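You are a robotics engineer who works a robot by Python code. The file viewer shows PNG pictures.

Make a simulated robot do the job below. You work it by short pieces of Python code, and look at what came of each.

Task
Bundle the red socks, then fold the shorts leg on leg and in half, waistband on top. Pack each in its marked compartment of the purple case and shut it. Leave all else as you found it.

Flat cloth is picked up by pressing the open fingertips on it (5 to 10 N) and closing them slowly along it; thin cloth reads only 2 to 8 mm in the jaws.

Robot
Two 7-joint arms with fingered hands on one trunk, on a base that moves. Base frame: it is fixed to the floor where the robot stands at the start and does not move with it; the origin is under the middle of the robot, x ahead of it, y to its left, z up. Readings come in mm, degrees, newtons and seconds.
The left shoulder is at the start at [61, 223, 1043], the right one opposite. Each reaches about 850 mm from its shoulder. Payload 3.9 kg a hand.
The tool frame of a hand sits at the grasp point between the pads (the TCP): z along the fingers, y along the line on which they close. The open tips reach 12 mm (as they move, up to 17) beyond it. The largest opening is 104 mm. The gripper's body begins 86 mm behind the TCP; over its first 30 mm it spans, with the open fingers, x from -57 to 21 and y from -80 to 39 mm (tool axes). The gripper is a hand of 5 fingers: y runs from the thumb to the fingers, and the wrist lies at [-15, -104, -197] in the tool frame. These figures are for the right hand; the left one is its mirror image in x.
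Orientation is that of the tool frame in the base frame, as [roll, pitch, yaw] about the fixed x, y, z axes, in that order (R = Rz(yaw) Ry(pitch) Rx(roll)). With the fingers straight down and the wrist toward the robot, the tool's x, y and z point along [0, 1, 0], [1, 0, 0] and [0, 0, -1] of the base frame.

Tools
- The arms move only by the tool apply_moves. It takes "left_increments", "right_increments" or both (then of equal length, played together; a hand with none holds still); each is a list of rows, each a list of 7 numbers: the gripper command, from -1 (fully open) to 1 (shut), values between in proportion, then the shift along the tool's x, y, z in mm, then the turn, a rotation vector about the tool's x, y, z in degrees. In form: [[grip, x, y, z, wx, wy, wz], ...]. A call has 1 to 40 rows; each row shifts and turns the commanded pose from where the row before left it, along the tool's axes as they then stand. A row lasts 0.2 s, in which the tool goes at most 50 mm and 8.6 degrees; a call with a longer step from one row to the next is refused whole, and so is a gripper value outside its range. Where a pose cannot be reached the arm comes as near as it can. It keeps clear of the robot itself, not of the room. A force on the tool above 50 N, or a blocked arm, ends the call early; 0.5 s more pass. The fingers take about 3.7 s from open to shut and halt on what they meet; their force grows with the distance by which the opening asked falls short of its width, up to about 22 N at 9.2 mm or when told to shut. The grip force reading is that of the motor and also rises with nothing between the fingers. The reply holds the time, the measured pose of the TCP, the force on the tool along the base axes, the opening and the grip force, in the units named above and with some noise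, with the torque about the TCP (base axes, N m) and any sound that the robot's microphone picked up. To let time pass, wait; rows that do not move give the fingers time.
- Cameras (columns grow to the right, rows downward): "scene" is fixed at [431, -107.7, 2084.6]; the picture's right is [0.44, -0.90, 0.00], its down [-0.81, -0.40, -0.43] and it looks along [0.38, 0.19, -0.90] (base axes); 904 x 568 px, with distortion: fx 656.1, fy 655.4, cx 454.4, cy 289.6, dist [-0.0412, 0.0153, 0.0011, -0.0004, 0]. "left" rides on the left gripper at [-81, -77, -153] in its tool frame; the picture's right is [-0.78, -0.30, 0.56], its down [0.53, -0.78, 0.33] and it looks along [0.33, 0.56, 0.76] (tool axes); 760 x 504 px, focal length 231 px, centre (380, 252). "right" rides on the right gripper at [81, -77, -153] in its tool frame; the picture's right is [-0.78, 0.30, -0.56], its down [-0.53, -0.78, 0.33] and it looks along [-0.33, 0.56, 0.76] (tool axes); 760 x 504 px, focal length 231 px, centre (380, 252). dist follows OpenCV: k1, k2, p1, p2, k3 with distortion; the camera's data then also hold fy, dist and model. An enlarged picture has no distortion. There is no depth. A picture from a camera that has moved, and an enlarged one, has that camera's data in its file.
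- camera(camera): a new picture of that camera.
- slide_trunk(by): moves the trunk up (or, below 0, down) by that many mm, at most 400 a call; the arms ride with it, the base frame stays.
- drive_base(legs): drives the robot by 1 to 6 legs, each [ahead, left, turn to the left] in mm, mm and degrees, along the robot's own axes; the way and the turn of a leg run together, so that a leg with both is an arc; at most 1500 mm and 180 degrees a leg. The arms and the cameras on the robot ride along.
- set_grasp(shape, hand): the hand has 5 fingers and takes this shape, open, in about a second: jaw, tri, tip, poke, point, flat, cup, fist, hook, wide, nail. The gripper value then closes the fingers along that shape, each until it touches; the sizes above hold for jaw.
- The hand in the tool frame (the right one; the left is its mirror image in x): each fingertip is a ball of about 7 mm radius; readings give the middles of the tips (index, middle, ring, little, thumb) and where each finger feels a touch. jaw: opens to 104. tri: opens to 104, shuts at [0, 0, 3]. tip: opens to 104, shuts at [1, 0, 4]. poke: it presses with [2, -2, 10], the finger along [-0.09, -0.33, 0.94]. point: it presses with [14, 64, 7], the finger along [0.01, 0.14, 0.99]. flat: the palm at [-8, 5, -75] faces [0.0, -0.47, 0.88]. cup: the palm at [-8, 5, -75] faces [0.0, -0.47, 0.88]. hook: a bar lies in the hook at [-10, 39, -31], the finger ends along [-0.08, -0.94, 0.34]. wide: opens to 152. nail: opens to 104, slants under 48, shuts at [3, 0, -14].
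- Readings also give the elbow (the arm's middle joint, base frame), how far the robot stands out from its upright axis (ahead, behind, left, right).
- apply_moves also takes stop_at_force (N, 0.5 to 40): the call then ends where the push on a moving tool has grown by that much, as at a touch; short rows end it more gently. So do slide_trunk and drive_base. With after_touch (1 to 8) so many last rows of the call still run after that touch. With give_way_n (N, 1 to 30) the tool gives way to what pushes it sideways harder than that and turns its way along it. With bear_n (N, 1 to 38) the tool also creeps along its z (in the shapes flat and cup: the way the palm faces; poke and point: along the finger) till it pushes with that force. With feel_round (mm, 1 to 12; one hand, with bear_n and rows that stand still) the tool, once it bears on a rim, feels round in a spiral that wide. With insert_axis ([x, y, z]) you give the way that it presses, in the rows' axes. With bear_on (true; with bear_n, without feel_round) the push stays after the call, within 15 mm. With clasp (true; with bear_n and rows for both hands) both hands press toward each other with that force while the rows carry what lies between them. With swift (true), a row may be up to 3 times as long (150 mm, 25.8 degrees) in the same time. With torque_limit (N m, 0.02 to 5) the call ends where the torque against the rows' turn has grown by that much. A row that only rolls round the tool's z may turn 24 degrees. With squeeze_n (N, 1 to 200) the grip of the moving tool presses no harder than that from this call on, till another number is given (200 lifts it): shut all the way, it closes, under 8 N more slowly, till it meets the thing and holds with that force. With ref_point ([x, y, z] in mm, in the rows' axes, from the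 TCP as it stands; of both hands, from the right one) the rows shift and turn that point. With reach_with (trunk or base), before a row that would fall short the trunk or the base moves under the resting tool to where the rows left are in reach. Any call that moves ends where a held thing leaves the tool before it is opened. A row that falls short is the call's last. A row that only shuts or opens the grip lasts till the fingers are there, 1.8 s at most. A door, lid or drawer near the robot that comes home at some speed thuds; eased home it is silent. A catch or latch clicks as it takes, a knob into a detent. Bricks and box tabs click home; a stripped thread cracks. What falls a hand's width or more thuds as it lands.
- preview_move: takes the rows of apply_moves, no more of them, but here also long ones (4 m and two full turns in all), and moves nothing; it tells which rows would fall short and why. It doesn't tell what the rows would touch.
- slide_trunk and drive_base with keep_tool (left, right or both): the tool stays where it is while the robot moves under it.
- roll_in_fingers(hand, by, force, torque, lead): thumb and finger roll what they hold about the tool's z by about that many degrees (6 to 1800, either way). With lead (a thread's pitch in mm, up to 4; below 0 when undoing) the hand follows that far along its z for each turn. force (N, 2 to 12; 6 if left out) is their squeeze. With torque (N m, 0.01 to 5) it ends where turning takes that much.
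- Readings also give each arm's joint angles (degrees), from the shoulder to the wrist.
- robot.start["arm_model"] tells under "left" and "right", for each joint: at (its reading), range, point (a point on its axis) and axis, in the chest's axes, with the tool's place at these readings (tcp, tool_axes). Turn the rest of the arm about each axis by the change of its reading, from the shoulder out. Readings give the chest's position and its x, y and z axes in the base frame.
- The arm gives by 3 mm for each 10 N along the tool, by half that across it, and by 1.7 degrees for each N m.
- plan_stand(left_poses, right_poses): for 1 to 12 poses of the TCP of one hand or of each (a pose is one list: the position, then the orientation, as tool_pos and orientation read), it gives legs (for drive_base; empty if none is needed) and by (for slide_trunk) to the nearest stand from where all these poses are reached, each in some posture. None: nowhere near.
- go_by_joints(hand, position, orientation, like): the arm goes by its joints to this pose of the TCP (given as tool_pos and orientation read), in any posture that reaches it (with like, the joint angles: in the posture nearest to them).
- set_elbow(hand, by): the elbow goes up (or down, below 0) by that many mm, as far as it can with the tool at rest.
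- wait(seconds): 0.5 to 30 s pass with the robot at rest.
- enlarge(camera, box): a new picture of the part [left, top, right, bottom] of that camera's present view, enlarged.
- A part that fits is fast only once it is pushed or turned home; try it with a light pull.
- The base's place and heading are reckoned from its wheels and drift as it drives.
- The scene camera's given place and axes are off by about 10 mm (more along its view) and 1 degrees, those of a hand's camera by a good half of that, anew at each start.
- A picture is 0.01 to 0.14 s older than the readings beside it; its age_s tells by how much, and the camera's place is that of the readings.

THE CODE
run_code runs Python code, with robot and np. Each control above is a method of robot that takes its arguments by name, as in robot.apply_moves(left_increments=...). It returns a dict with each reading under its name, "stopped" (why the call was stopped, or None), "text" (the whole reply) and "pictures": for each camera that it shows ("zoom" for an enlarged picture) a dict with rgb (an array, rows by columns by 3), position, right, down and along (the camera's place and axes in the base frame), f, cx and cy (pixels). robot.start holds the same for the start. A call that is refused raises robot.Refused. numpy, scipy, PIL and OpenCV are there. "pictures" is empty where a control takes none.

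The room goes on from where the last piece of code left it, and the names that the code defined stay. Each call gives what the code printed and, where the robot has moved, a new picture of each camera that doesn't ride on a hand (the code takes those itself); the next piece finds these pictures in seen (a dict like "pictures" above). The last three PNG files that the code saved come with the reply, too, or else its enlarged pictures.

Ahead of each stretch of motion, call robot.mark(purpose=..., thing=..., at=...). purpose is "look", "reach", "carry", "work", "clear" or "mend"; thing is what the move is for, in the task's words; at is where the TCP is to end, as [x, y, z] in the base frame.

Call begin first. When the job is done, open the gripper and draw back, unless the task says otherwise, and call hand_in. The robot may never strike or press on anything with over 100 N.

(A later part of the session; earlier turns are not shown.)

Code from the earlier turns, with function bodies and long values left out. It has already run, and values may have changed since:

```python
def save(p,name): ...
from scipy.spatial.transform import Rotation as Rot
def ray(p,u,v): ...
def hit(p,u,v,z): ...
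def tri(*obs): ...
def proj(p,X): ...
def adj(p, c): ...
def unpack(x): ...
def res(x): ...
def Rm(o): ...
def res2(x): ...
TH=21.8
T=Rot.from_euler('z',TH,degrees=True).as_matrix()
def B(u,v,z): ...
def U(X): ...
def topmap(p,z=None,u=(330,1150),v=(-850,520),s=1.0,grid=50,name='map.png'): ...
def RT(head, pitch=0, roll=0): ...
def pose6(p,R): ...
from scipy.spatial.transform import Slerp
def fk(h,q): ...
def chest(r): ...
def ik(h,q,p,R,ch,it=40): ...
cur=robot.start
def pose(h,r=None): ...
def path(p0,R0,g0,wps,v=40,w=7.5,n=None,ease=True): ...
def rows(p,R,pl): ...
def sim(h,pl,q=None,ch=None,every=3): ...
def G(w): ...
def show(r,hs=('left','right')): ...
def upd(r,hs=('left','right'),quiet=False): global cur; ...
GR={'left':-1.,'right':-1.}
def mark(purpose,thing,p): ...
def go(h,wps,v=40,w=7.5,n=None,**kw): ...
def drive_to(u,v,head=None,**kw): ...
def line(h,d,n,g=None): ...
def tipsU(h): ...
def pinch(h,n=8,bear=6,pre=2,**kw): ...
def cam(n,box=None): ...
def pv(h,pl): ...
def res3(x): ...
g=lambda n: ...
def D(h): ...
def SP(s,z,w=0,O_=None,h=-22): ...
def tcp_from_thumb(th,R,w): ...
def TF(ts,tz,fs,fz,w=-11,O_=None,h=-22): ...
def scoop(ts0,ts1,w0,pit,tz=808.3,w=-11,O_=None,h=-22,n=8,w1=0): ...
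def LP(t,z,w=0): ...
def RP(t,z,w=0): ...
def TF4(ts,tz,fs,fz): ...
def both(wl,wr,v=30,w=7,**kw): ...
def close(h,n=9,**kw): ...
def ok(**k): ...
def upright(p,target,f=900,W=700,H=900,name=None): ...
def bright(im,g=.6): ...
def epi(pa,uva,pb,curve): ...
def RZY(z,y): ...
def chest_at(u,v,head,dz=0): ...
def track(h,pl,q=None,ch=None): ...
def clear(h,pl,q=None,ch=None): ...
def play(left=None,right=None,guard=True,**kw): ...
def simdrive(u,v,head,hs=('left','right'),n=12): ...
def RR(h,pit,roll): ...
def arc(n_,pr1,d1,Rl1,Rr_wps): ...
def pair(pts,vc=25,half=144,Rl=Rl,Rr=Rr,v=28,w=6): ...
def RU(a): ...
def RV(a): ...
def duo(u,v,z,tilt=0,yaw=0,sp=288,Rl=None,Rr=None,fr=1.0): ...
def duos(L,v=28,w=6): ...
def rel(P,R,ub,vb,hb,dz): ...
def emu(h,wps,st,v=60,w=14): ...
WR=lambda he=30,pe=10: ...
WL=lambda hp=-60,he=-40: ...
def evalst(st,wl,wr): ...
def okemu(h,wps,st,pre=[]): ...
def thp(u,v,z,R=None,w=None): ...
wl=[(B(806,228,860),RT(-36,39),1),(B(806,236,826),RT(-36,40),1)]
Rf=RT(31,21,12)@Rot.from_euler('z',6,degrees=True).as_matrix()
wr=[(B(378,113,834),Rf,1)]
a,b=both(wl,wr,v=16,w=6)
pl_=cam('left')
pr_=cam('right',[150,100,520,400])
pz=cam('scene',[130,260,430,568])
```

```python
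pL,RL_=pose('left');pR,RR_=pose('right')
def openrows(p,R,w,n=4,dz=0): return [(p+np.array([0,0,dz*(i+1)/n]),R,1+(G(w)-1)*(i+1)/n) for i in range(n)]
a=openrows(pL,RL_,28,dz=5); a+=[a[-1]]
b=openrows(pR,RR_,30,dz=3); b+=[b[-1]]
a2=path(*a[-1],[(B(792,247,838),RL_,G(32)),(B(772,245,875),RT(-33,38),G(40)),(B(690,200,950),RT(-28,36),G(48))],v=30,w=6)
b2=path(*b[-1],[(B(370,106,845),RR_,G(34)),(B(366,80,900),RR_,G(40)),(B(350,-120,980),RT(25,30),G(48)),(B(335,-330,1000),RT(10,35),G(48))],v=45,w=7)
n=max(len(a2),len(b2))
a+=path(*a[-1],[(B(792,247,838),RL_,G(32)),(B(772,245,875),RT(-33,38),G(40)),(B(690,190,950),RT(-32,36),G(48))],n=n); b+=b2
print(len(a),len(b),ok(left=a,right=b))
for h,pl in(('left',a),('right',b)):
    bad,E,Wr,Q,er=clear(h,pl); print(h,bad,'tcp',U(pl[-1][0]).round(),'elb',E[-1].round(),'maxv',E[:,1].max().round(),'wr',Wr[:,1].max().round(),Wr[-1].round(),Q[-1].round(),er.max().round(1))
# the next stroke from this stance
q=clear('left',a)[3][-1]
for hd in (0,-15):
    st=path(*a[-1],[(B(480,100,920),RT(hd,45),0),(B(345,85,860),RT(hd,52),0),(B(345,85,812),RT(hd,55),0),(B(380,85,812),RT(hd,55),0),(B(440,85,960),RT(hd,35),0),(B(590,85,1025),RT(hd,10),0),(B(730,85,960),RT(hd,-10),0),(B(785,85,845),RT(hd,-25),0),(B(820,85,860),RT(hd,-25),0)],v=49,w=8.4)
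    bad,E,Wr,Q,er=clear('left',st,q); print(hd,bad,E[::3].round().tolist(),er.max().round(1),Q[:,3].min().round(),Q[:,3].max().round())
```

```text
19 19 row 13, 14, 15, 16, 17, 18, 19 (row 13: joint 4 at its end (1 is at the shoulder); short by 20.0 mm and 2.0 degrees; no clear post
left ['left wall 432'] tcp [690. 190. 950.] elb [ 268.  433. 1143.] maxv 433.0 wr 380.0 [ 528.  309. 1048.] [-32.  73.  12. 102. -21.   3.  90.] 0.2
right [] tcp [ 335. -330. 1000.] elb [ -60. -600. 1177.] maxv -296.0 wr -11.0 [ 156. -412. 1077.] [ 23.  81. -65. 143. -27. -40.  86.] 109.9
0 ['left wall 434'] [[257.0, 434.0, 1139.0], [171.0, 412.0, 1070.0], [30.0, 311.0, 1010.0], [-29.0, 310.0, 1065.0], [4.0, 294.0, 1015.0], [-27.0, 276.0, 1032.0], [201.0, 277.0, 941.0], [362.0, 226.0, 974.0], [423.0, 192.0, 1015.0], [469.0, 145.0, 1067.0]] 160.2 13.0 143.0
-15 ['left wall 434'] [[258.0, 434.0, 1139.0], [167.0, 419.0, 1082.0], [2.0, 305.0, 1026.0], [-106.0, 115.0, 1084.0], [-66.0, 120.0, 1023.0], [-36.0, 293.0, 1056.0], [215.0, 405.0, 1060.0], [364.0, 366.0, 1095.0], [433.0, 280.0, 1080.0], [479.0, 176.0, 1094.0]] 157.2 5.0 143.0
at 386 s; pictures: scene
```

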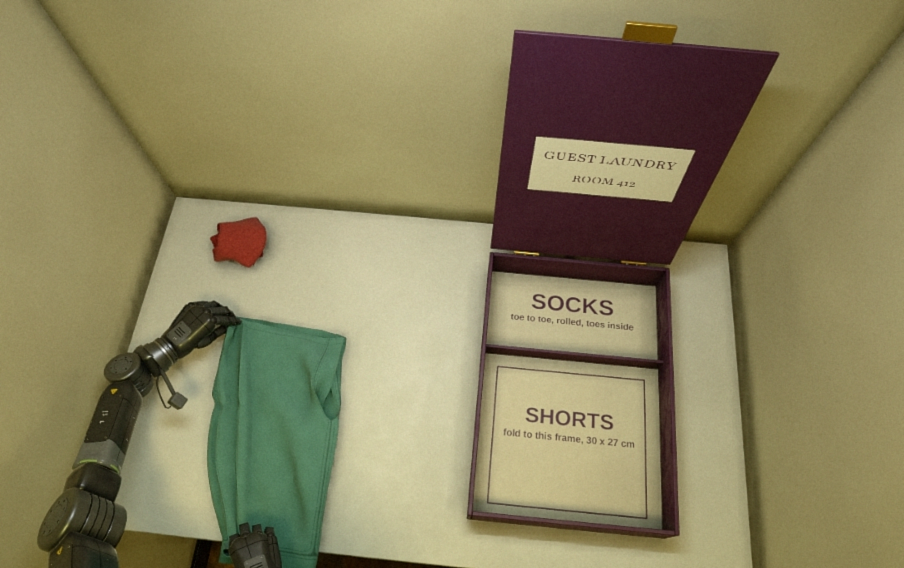

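```python
a=openrows(pL,RL_,28,dz=5); a+=[a[-1]]
b=openrows(pR,RR_,30,dz=3); b+=[b[-1]]
b2=path(*b[-1],[(B(370,106,845),RR_,G(34)),(B(372,80,900),RR_,G(40)),(B(440,-130,985),RT(20,32),G(48)),(B(470,-400,1010),RT(-5,38),G(48))],v=48,w=7.5)
a2=path(*a[-1],[(B(793,246,838),RL_,G(32)),(B(790,238,870),RL_,G(38)),(B(780,170,915),RT(-36,38),G(48))],v=22,w=6)
n=max(len(a2),len(b2)); a2+=[a2[-1]]*(n-len(a2)); b2+=[b2[-1]]*(n-len(b2))
a+=a2;b+=b2
print(len(a),len(b),ok(left=a,right=b))
for h,pl in(('left',a),('right',b)):
    bad,E,Wr,Q,er=clear(h,pl); print(h,bad,'tcp',U(pl[-1][0]).round(),'elb',E[-1].round(),'maxv',E[:,1].max().round(),'wr',Wr[:,1].max().round(),Wr[-1].round(),Q[-1].round(),er.max().round(1))
```

```text
20 20 ok
left ['left wall 380'] tcp [780. 170. 915.] elb [ 340.  376. 1083.] maxv 376.0 wr 380.0 [ 624.  302. 1006.] [ 14.  63. -23.  75. -32.  17.  94.] 0.2
right [] tcp [ 470. -400. 1010.] elb [  25. -580. 1084.] maxv -296.0 wr -11.0 [ 266. -397. 1101.] [ 31.  59. -53. 132.  -6. -49.  69.] 0.2
at 386 s; pictures: scene
```

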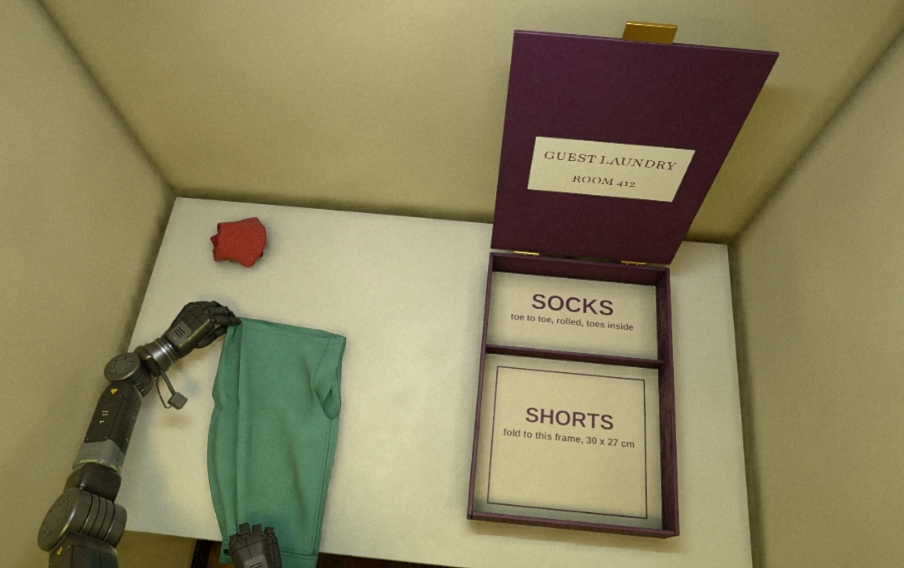

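```python
a=a[:5];b=b[:5]
a2=path(*a[-1],[(B(793,246,838),RL_,G(32)),(B(796,236,870),RL_,G(38)),(B(800,175,905),RT(-36,38),G(48))],v=22,w=6)
a2+=[a2[-1]]*(len(b2)-len(a2)); a+=a2;b+=b2
bad,E,Wr,Q,er=clear('left',a); print(bad,E[:,1].max())
assert E[:,1].max()<372
mark('clear','shorts',a[-1][0])
r=play(left=a,right=b,guard=False)
pz=cam('scene',[130,260,430,568]); topmap(pz,z=806,u=(330,900),v=(-120,400),s=1.5)
```

```text
['left wall 379'] 358.72279170182827
t 390.2 stopped None base [ 94.9 -77.5] -21.5 chest z 1233.7
left tcp [799.7 174.1 904.8] z [0.5, -0.37, -0.79] y [0.63, -0.47, 0.62] F [ 0.6 -1.4 -1.8] w 47.4 gf 0.1 elb [ 355.  355. 1074.] q [ 19.  59. -24.  67. -34.  23.  92.]
right tcp [ 473.5 -399.8 1009.3] z [0.61, -0.05, -0.79] y [0.79, -0.06, 0.61] F [-0.3  0.3  0.3] w 46.7 gf 0.2 elb [  28. -582. 1080.] q [ 32.  58. -52. 131.  -4. -49.  68.]
  > left joints allow a turn about the tool's z of: [70.0, -220.0]
  > right joints allow a turn about the tool's z of: [100.0, -50.0]
  > stops so far: 1
at 390 s; pictures: scene, map.png
```

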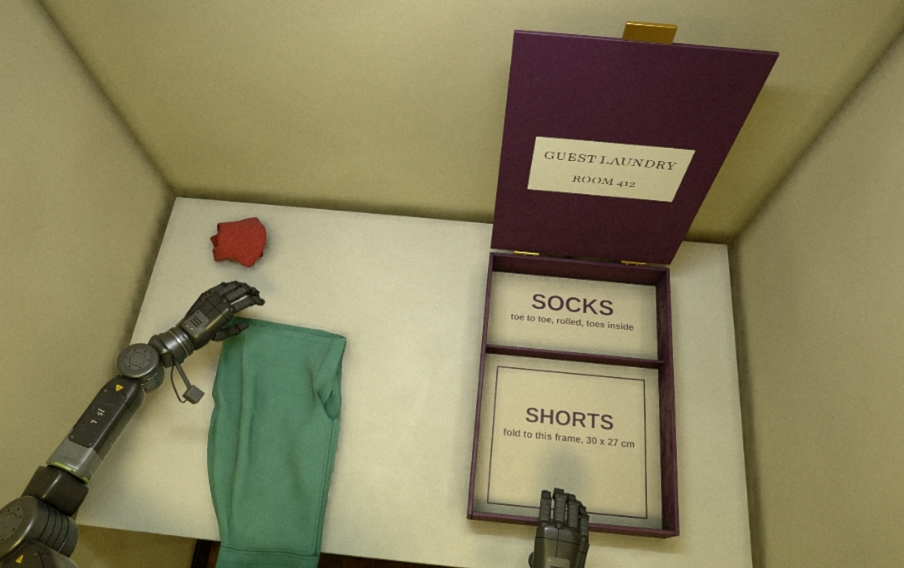

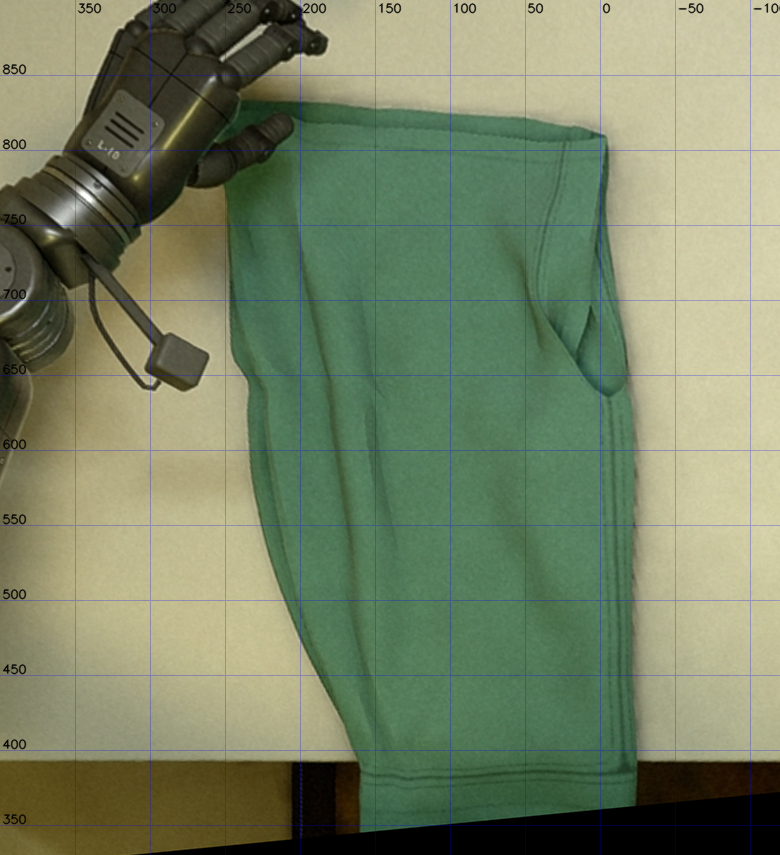

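```python
def plain(h,wps):
    seq=[(*pose(h),GR[h])]+wps;pl=[]
    for (pa,Ra,_),(pb,Rb,g) in zip(seq,seq[1:]):
        n=int(np.ceil(max(np.linalg.norm(pb-pa)/45,np.degrees(Rot.from_matrix(Ra.T@Rb).magnitude())/8,1)))
        S=Slerp([0,1],Rot.from_matrix([Ra,Rb]))
        pl+=[(pa+(pb-pa)*f,S(f).as_matrix(),GR[h]) for f in np.linspace(0,1,n+1)[1:]]
    return pl
def test(h,wps,st):
    W=[(*rel(p,R,*st),g) for p,R,g in wps]; pl=plain(h,W)
    E,Wr,Q,er=track(h,pl)
    # back to table coords of that stance
    x,y,a=cur['robot x, y, heading'];M=RV(st[2]+TH-a)
    back=lambda P:np.array([U(B(st[0],st[1],st[3])+M@(B(*p)-[x,y,0])) for p in P])
    E=back(E);Wr=back(Wr)
    return len(pl),ok(**{h:pl})[:90],'elbv',E[:,1].max().round(),'er',er.max().round(),'qmin',Q.min(0).round().tolist(),'qmax',Q.max(0).round().tolist()
wps=lambda hd,pt:[(B(450,85,900),RT(hd-10,45),0),(B(325,72,850),RT(hd,pt),0),(B(325,72,800),RT(hd,pt),0),(B(367,72,803),RT(hd,pt),0),(B(400,72,900),RT(hd,40),0),(B(470,72,975),RT(hd,20),0)]
for st in [(20,-150,-21,0),(-10,-150,-21,0),(40,-150,-21,0),(30,-170,-10,0),(50,-180,0,0)]:
    for hd,pt in ((0,60),(-8,55)):
        print(st,hd,pt,test('left',wps(hd,pt),st))
zR=cam('right'); save(zR,'r.png')
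```

```text
(20, -150, -21, 0) 0 60 (20, 'row 19, 20 (row 19: joint 4 at its end (1 is at the shoulder); short by 32.0 mm and 6.0 de', 'elbv', np.float64(325.0), 'er', np.float64(33.0), 'qmin', [-50.0, -22.0, -15.0, 81.0, -61.0, -78.0, 17.0], 'qmax', [4.0, 61.0, 32.0, 143.0, 9.0, 45.0, 89.0])
(20, -150, -21, 0) -8 55 (20, 'row 19, 20 (row 19: joint 4 at its end (1 is at the shoulder); short by 19.0 mm and 4.0 de', 'elbv', np.float64(356.0), 'er', np.float64(19.0), 'qmin', [-52.0, -22.0, -15.0, 80.0, -48.0, -60.0, 38.0], 'qmax', [5.0, 61.0, 32.0, 143.0, 13.0, 44.0, 89.0])
(-10, -150, -21, 0) 0 60 (19, 'ok', 'elbv', np.float64(322.0), 'er', np.float64(1.0), 'qmin', [-45.0, -22.0, -15.0, 82.0, -63.0, -78.0, 21.0], 'qmax', [3.0, 61.0, 31.0, 142.0, 11.0, 42.0, 89.0])
(-10, -150, -21, 0) -8 55 (19, 'ok', 'elbv', np.float64(361.0), 'er', np.float64(0.0), 'qmin', [-48.0, -22.0, -15.0, 81.0, -53.0, -58.0, 43.0], 'qmax', [4.0, 69.0, 35.0, 141.0, 14.0, 42.0, 89.0])
(40, -150, -21, 0) 0 60 (20, 'row 18, 19, 20 (row 18: joint 4 at its end (1 is at the shoulder); short by 9.0 mm and 2.0', 'elbv', np.float64(326.0), 'er', np.float64(61.0), 'qmin', [-54.0, -22.0, -15.0, 82.0, -59.0, -78.0, 15.0], 'qmax', [3.0, 61.0, 31.0, 143.0, 9.0, 48.0, 89.0])
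(40, -150, -21, 0) -8 55 (20, 'row 19, 20 (row 19: joint 4 at its end (1 is at the shoulder); short by 35.0 mm and 7.0 de', 'elbv', np.float64(351.0), 'er', np.float64(46.0), 'qmin', [-55.0, -22.0, -15.0, 81.0, -47.0, -61.0, 34.0], 'qmax', [4.0, 61.0, 30.0, 143.0, 12.0, 45.0, 89.0])
(30, -170, -10, 0) 0 60 (19, 'ok', 'elbv', np.float64(324.0), 'er', np.float64(0.0), 'qmin', [-43.0, -22.0, -16.0, 81.0, -60.0, -73.0, 34.0], 'qmax', [5.0, 61.0, 30.0, 142.0, 12.0, 47.0, 90.0])
(30, -170, -10, 0) -8 55 (19, 'ok', 'elbv', np.float64(354.0), 'er', np.float64(0.0), 'qmin', [-46.0, -14.0, -17.0, 80.0, -52.0, -57.0, 44.0], 'qmax', [6.0, 73.0, 27.0, 140.0, 15.0, 42.0, 89.0])
(50, -180, 0, 0) 0 60 (20, 'ok', 'elbv', np.float64(324.0), 'er', np.float64(0.0), 'qmin', [-40.0, -20.0, -21.0, 79.0, -66.0, -71.0, 42.0], 'qmax', [9.0, 60.0, 28.0, 139.0, 14.0, 49.0, 91.0])
(50, -180, 0, 0) -8 55 (20, 'ok', 'elbv', np.float64(334.0), 'er', np.float64(0.0), 'qmin', [-45.0, -6.0, -27.0, 78.0, -52.0, -58.0, 46.0], 'qmax', [12.0, 64.0, 19.0, 137.0, 20.0, 40.0, 90.0])
at 390 s; pictures: scene, r.png
```

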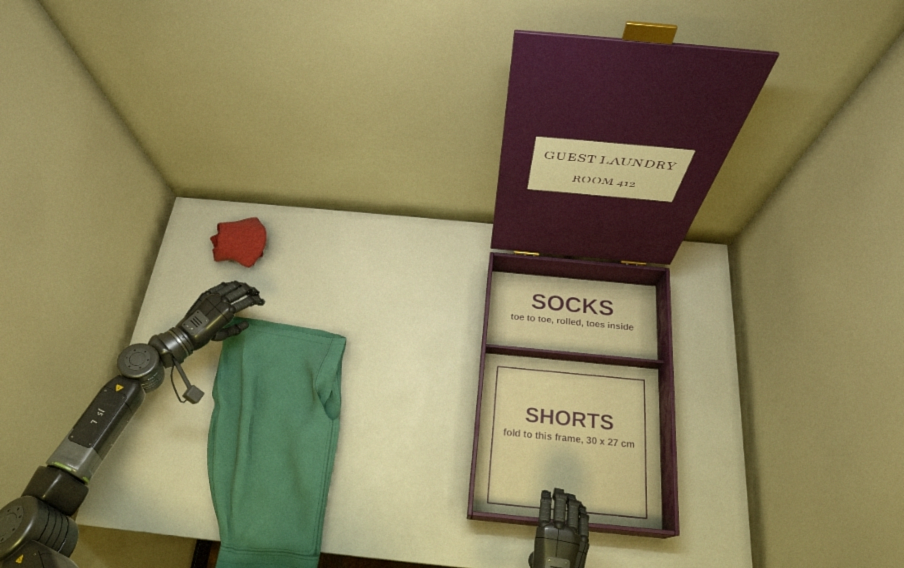

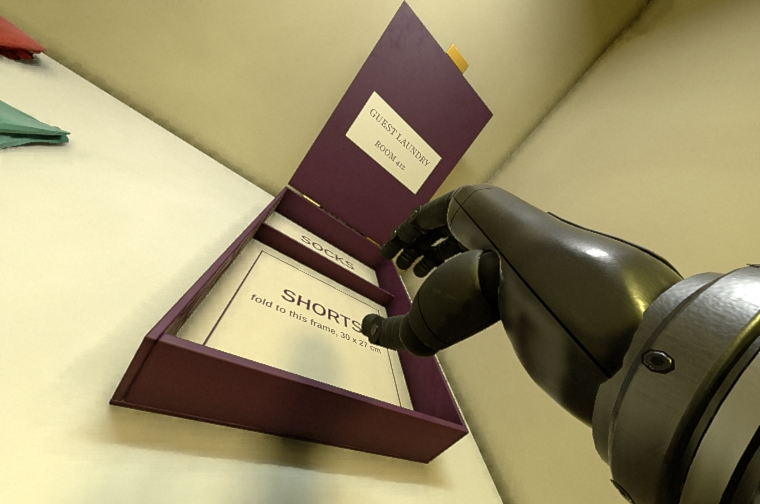

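```python
mark('reach','shorts',B(315,72,815))
r=drive_to(-12,-152,-21.5)
pl=path(*pose('left'),GR['left'],[(B(470,85,905),RT(-18,46),G(50)),(B(325,74,868),RT(-6,56),G(54)),(B(303,72,825),RT(-4,60),G(56))],v=42,w=7)
bad,E,Wr,Q,er=clear('left',pl);print(len(pl),bad,E[:,1].max().round(),E[-1].round(),Q[-1].round(),er.max().round(1),ok(left=pl))
r=play(left=pl)
pl_=cam('left'); save(pl_,'l.png')
zB=cam('left',[300,130,620,400]); save(zB,'zB.png')
print(tipsU('left'))
```

```text
t 392.1 stopped None base [  -9.2 -159.9] -21.0 chest z 1233.7
left tcp [693.6  95.  904.6] z [0.5, -0.37, -0.79] y [0.63, -0.47, 0.62] F [ 0.4 -1.4 -1.7] w 47.4 gf 0.1 elb [ 248.  276. 1074.] q [ 19.  59. -24.  67. -34.  23.  92.]
right tcp [ 367.3 -478.6 1009.6] z [0.61, -0.05, -0.79] y [0.79, -0.06, 0.61] F [-0.6  0.2 -0.1] w 46.7 gf 0.1 elb [ -78. -661. 1080.] q [ 32.  58. -52. 131.  -5. -50.  68.]
  > stops so far: 1
13 [] 314.0 [-153.   14. 1004.] [-45. -22.  31. 108. -27.  44.  30.] 0.3 ok
t 396.9 stopped None base [  -9.1 -159.8] -21.0 chest z 1233.4
left tcp [301.8  71.  826.2] z [0.87, -0.06, -0.49] y [0.49, -0.04, 0.87] F [ 2.6 -0.7 -4. ] w 54.7 gf 0.0 elb [-125.  203. 1031.] q [-54.  13.  -1. 108.  39.  49. -24.]
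  > left joints allow a turn about the tool's z of: [80.0, -60.0]
  > stops so far: 1
[[322.6  63.  854.5]
 [322.9  79.6 854.5]
 [320.4  97.5 857.5]
 [313.1 112.5 864.4]
 [286.4  71.6 794.1]]
at 397 s; pictures: scene, l.png, zB.png
```

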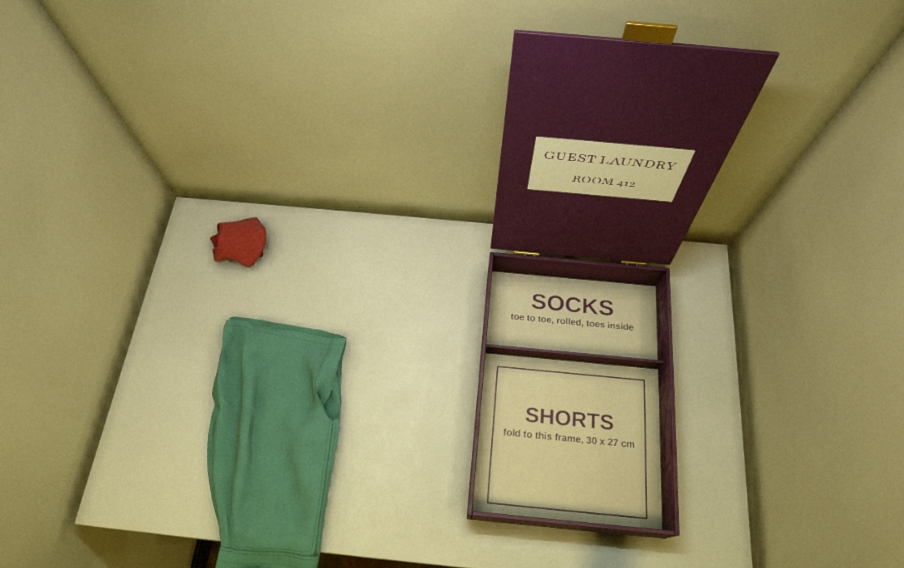

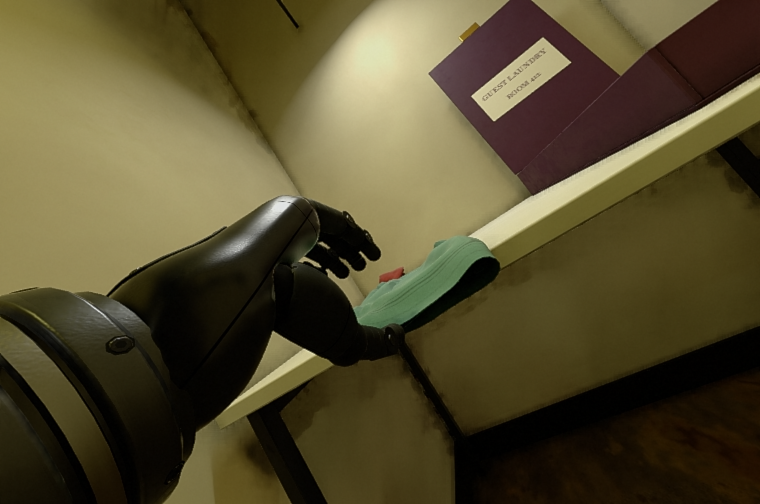

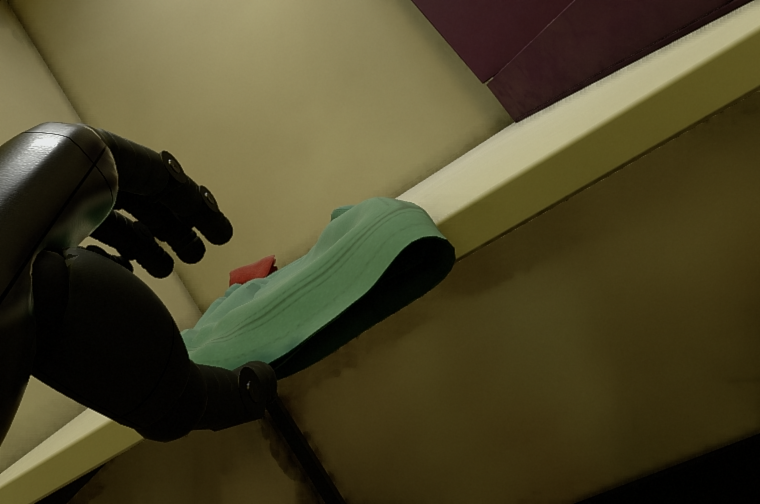

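```python
def hitu(p,x,y,u):
    o,d=ray(p,x,y);o=U(o);d=T.T@d;return o+d*(u-o[0])/d[0]
def hitv(p,x,y,v):
    o,d=ray(p,x,y);o=U(o);d=T.T@d;return o+d*(v-o[1])/d[1]
print(U(zB['position']).round())
for nm,q in (('bottom',(285,376)),('bottom',(350,342)),('bottom',(420,296)),('right end',(455,258)),('top',(420,237)),('top',(365,295)),('top',(285,352))):
    print(nm,[hitu(zB,*q,u).round().tolist() for u in (335,350)])
print('right end at v=-23',hitv(zB,455,258,-23).round())
print('table edge top',hitu(zB,760,2,393).round(),hitu(zB,440,222,393).round(),'bottom',hitu(zB,760,85,393).round())
pz=cam('scene',[190,500,350,568]); save(pz,'z.png')
```

```text
[127.   9. 836.]
bottom [[335.0, 85.0, 784.0], [350.0, 90.0, 781.0]]
bottom [[335.0, 48.0, 783.0], [350.0, 51.0, 780.0]]
bottom [[335.0, 10.0, 786.0], [350.0, 10.0, 782.0]]
right end [[335.0, -11.0, 793.0], [350.0, -13.0, 790.0]]
top [[335.0, -4.0, 808.0], [350.0, -5.0, 806.0]]
top [[335.0, 30.0, 799.0], [350.0, 32.0, 796.0]]
top [[335.0, 78.0, 794.0], [350.0, 83.0, 791.0]]
right end at v=-23 [457. -23. 768.]
table edge top [ 393. -189.  812.] [393. -21. 802.] bottom [ 393. -169.  780.]
at 397 s; pictures: z.png
```

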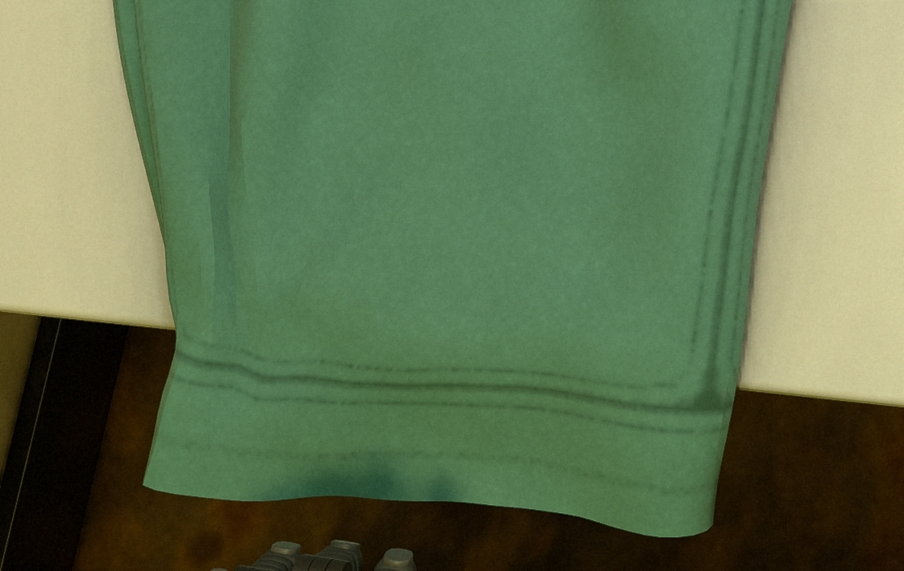

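```python
for q in ((145,485),(340,496),(550,512),(710,530)): print(q,U(hit(pz,*q,795)).round())
for q in ((400,560),(345,552),(287,552)): print('tip',U(hit(pz,*q,858)).round())
print(U(hit(pz,100,321,800)).round(),U(hit(pz,800,396,800)).round())
```

```text
(145, 485) [346. 163. 795.]
(340, 496) [348.  99. 795.]
(550, 512) [350.  30. 795.]
(710, 530) [350. -22. 795.]
tip [333.  59. 858.]
tip [334.  76. 858.]
tip [332.  94. 858.]
[393. 188. 800.] [392. -45. 800.]
at 397 s; pictures: none, as the robot has not moved
```

```python
Rw=RT(-2,60)
pl=path(*pose('left'),GR['left'],[thp(318,79,767,Rw,56),thp(360,82,769,Rw,56)],v=18,w=5)
for i in range(1,10):
    f=i/9;ww=56*(1-f)
    pl.append((tcp_from_thumb(B(360+7*f,82,769+27*min(1,f*1.25)),Rw,max(ww,8)),Rw,G(ww) if i<9 else 1.))
pl+=[pl[-1]]*3
bad,E,Wr,Q,er=clear('left',pl);print(len(pl),bad,E[:,1].max().round(),E[-1].round(),Q[-1].round(),er.max().round(1),ok(left=pl))
mark('reach','shorts',pl[-1][0])
r=play(left=pl)
zB=cam('left',[280,150,600,400]); save(zB,'zB.png')
pz=cam('scene',[190,480,350,568]); save(pz,'z.png')
print(tipsU('left'))
```

```text
19 [] 201.0 [-85. 192. 989.] [-43.  14.   3. 102.  43.  42. -25.] 0.3 ok
t 401.6 stopped None base [  -9.1 -159.8] -21.0 chest z 1233.5
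left tcp [369.9  82.  808.1] z [0.87, -0.03, -0.5] y [0.5, -0.02, 0.87] F [ 2.4 -0.8 -0.5] w 3.5 gf 22.0 elb [-84. 190. 990.] q [-43.  13.   3. 102.  43.  42. -25.]
  > left_mean force: [2.9, 0.61, -0.94]
  > right_mean force: [-0.51, 0.02, 0.16]
  > left joints allow a turn about the tool's z of: [280.0, -50.0]
  > stops so far: 1
[[379.6  76.6 815. ]
 [378.2  93.2 812.9]
 [373.2 109.1 810.6]
 [364.2 124.2 818.7]
 [367.9  81.7 800.8]]
at 402 s; pictures: scene, zB.png, z.png
```

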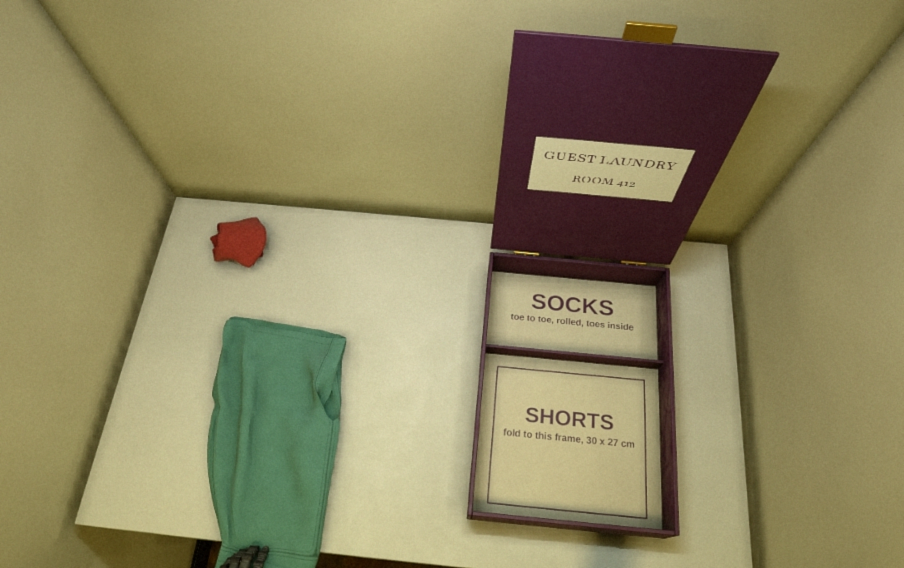

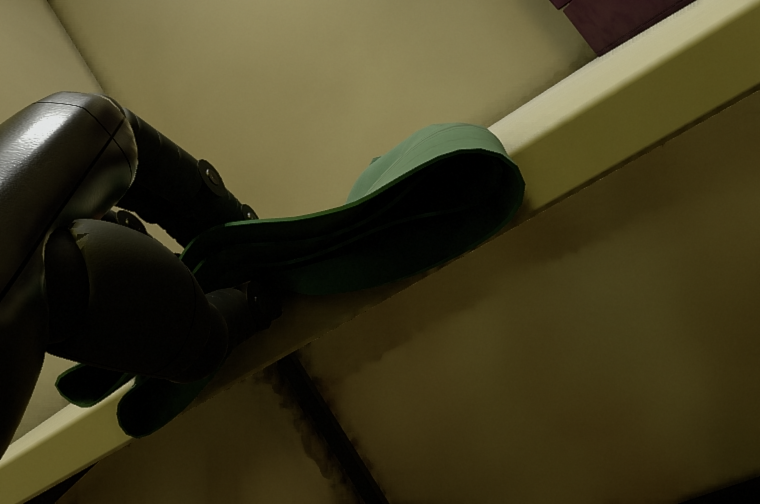

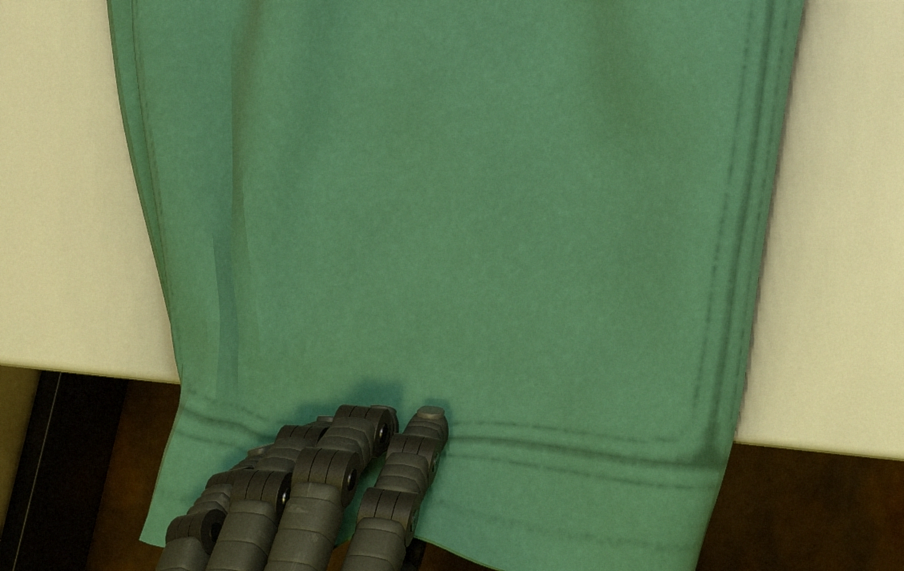

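```python
pl=path(*pose('left'),1,[(B(384,82,858),RT(-2,52),1),(B(420,82,918),RT(-2,38),1),(B(478,82,966),RT(-2,20),1)],v=24,w=5)
bad,E,Wr,Q,er=clear('left',pl);print(len(pl),bad,E[:,1].max().round(),E[-1].round(),Q[::3].round(),er.max().round(1),ok(left=pl))
```

```text
11 [] 190.0 [111.  12. 909.] [[-44.  13.   4. 105.  44.  39. -26.]
 [-43.  -1.  20. 125.  55.   3. -42.]
 [-17. -18.  40. 138.  31. -49. -31.]
 [  3.  -7.  39. 138.  13. -80. -19.]] 0.3 ok
at 402 s; pictures: scene
```

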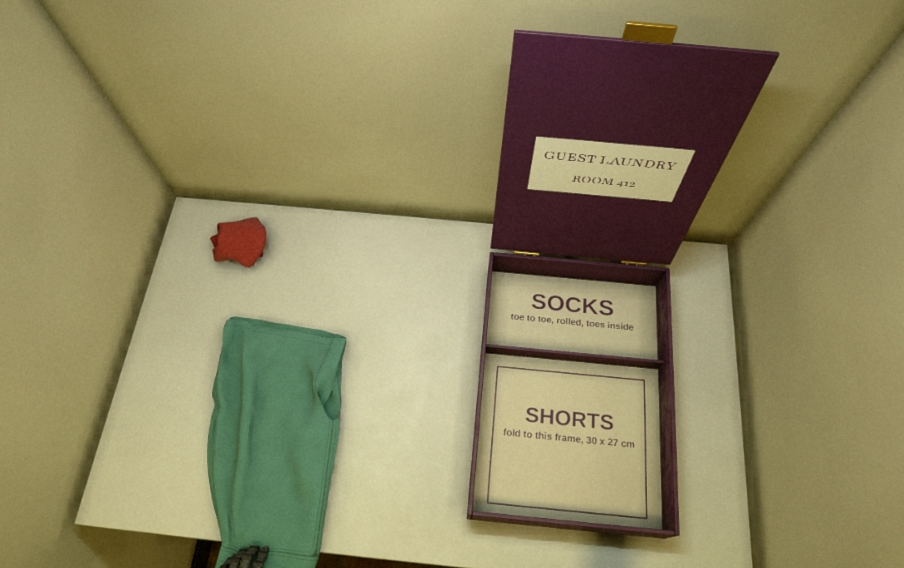

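```python
def okseq(h,pl0,wps,st):
    W=[(*rel(p,R,*st),g) for p,R,g in wps]
    pl=pl0+path(*pl0[-1],W,v=49,w=8.4,ease=False)
    E,Wr,Q,er=track(h,pl)
    return len(pl),ok(**{h:pl})[:110],Q[-1].round(),er.max().round()
for ub in (240,260):
  for pe in (-30,-40,-50):
    st=(ub,-158,-21,0)
    print(ub,pe,okseq('left',pl,[(B(765,82,915),RT(-2,(20+pe)/2),1),(B(788,82,838),RT(-2,pe),1),(B(820,82,850),RT(-2,pe),1)],st))
```

```text
240 -30 (18, 'ok', array([  36.,   12.,   27.,   73.,   -5., -103.,  -12.]), np.float64(0.0))
240 -40 (19, 'ok', array([  43.,   15.,   25.,   59.,   -7., -107.,  -11.]), np.float64(0.0))
240 -50 (21, 'ok', array([  52.,   19.,   22.,   39.,   -9., -106.,   -9.]), np.float64(0.0))
260 -30 (18, 'ok', array([  33.,   11.,   28.,   79.,   -5., -106.,  -12.]), np.float64(0.0))
260 -40 (19, 'ok', array([  39.,   14.,   25.,   66.,   -6., -110.,  -11.]), np.float64(0.0))
260 -50 (21, 'ok', array([  48.,   15.,   28.,   50.,  -14., -111.,  -13.]), np.float64(9.0))
at 402 s; pictures: scene
```

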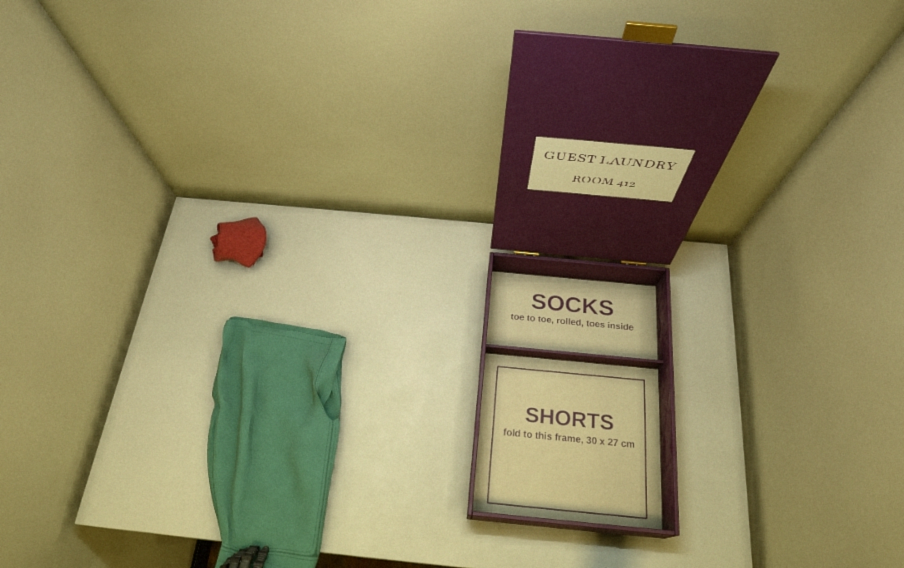

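```python
mark('work','shorts',B(788,82,838))
r=play(left=pl)
pl_=cam('left'); save(pl_,'l.png')
pz=cam('scene',[130,280,430,568]); save(pz,'z.png')
```

```text
t 405.6 stopped None base [  -9.1 -159.8] -21.1 chest z 1233.4
left tcp [480.4  83.3 962.9] z [0.34, -0.02, -0.94] y [0.94, -0.03, 0.34] F [ 0.3 -0.3 -2.4] w 2.6 gf 21.8 elb [ 83. 183. 936.] q [-12.  22.  25. 136.  16. -74.  16.]
  > left joints allow a turn about the tool's z of: [240.0, -110.0]
  > stops so far: 1
at 406 s; pictures: scene, l.png, z.png
```

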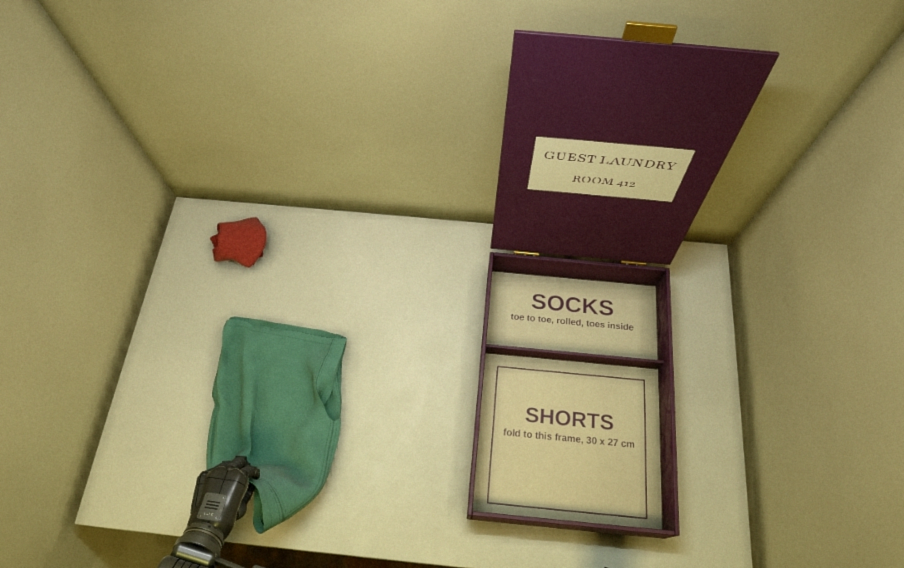

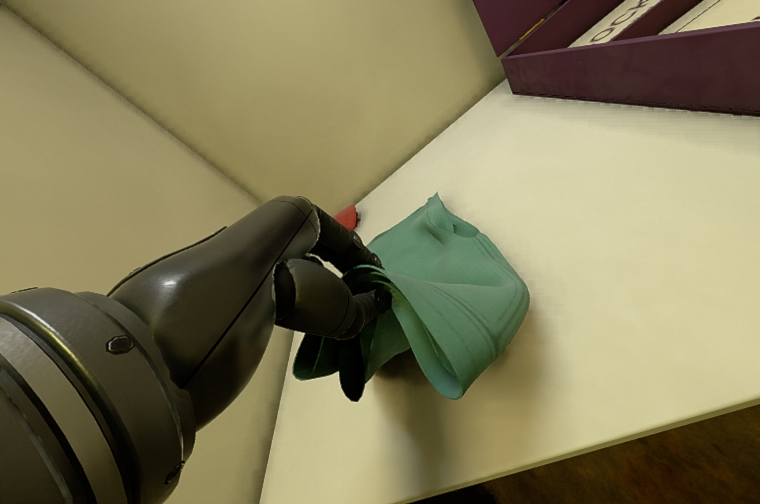

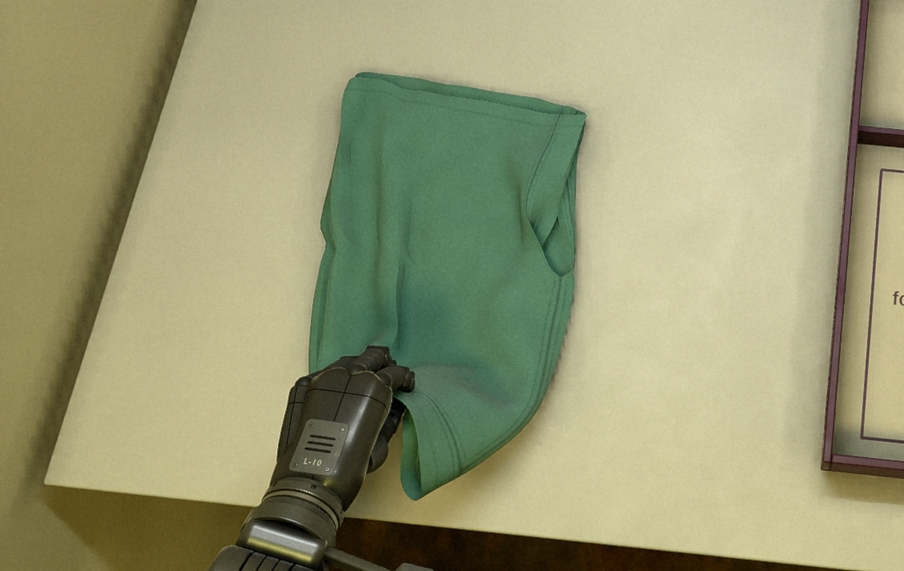

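```python
pl=path(*pose('left'),1,[(B(512,82,925),RT(-2,18),1)],v=18,w=5)
r=play(left=pl)
r=drive_to(125,-159,-21)
pl_=cam('left'); save(pl_,'l.png')
pz=cam('scene',[130,280,430,568]); save(pz,'z.png')
```

```text
t 407.1 stopped None base [  -9.1 -159.8] -21.0 chest z 1233.4
left tcp [512.2  82.5 924.2] z [0.31, -0.01, -0.95] y [0.95, -0.03, 0.31] F [ 0.1 -0.5 -1.7] w 2.6 gf 22.2 elb [ 97. 175. 933.] q [ -9.  22.  21. 127.  14. -69.  14.]
  > left joints allow a turn about the tool's z of: [230.0, -80.0]
  > stops so far: 1
t 408.9 stopped None base [ 124.4 -159.8] -21.3 chest z 1233.4
left tcp [649.3  82.6 923.8] z [0.31, -0.01, -0.95] y [0.95, -0.03, 0.31] F [ 0.3 -0.6 -2.1] w 2.6 gf 21.6 elb [234. 177. 933.] q [ -9.  22.  21. 127.  14. -69.  14.]
right tcp [ 502.9 -478.7 1009.3] z [0.61, -0.05, -0.79] y [0.79, -0.06, 0.61] F [-0.5  0.2  0.1] w 46.7 gf 0.0 elb [  58. -661. 1079.] q [ 32.  58. -52. 131.  -4. -50.  68.]
  > stops so far: 1
at 409 s; pictures: scene, l.png, z.png
```

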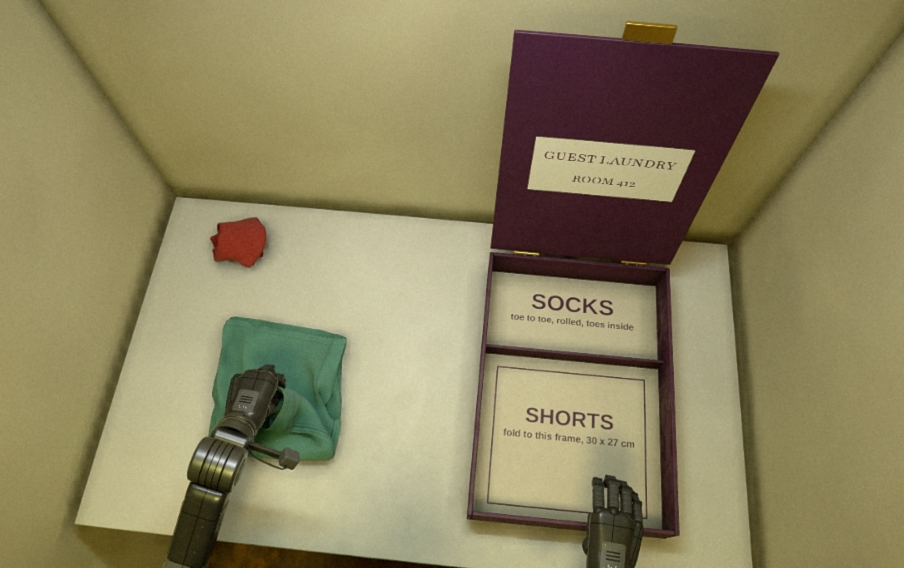

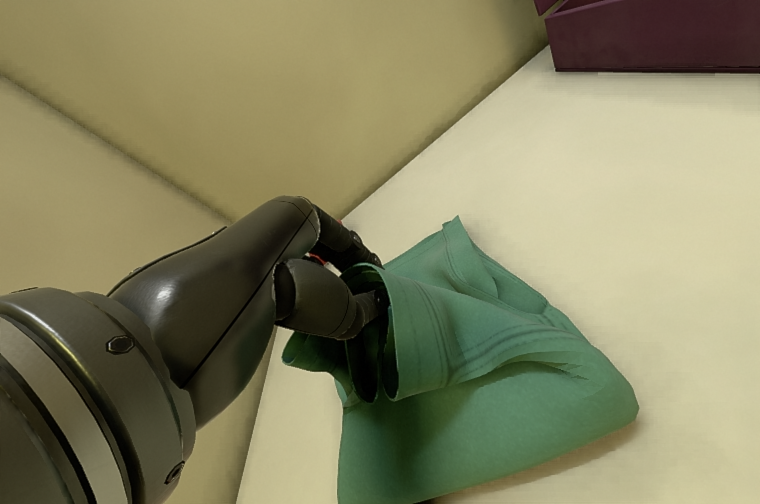

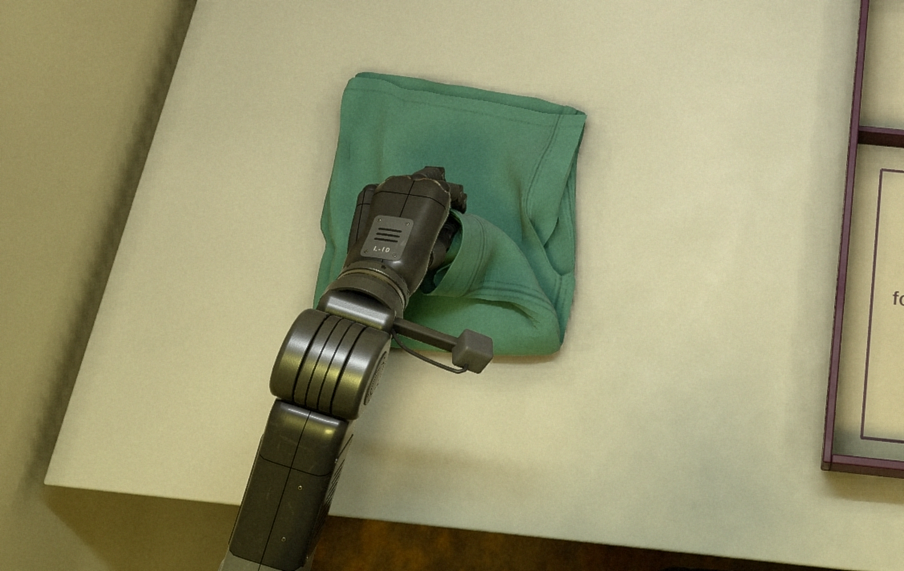

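```python
pl=path(*pose('left'),1,[(B(665,82,965),RT(-2,-5),1),(B(690,82,985),RT(-2,-32),1)],v=18,w=6)
bad,E,Wr,Q,er=clear('left',pl);print(len(pl),bad,E[:,1].max().round(),E[-1].round(),Q[-1].round(),er.max().round(1),ok(left=pl))
r=play(left=pl)
pl_=cam('left'); save(pl_,'l.png')
pz=cam('scene',[130,280,430,568]); save(pz,'z.png')
pr_=cam('right'); save(pr_,'r.png')
```

```text
11 [] 203.0 [ 456.  203. 1074.] [  42.   46.  -12.   84.   47. -114.   23.] 0.6 ok
t 412.9 stopped None base [ 124.3 -159.8] -21.3 chest z 1233.6
left tcp [689.   81.9 985.2] z [-0.53, 0.02, -0.85] y [0.85, -0.03, -0.53] F [-1.2  0.4  0.4] w 2.2 gf 21.8 elb [ 455.  198. 1069.] q [  41.   45.  -10.   85.   45. -115.   22.]
  > left joints allow a turn about the tool's z of: [90.0, -110.0]
  > stops so far: 1
at 413 s; pictures: scene, l.png, z.png, r.png
```

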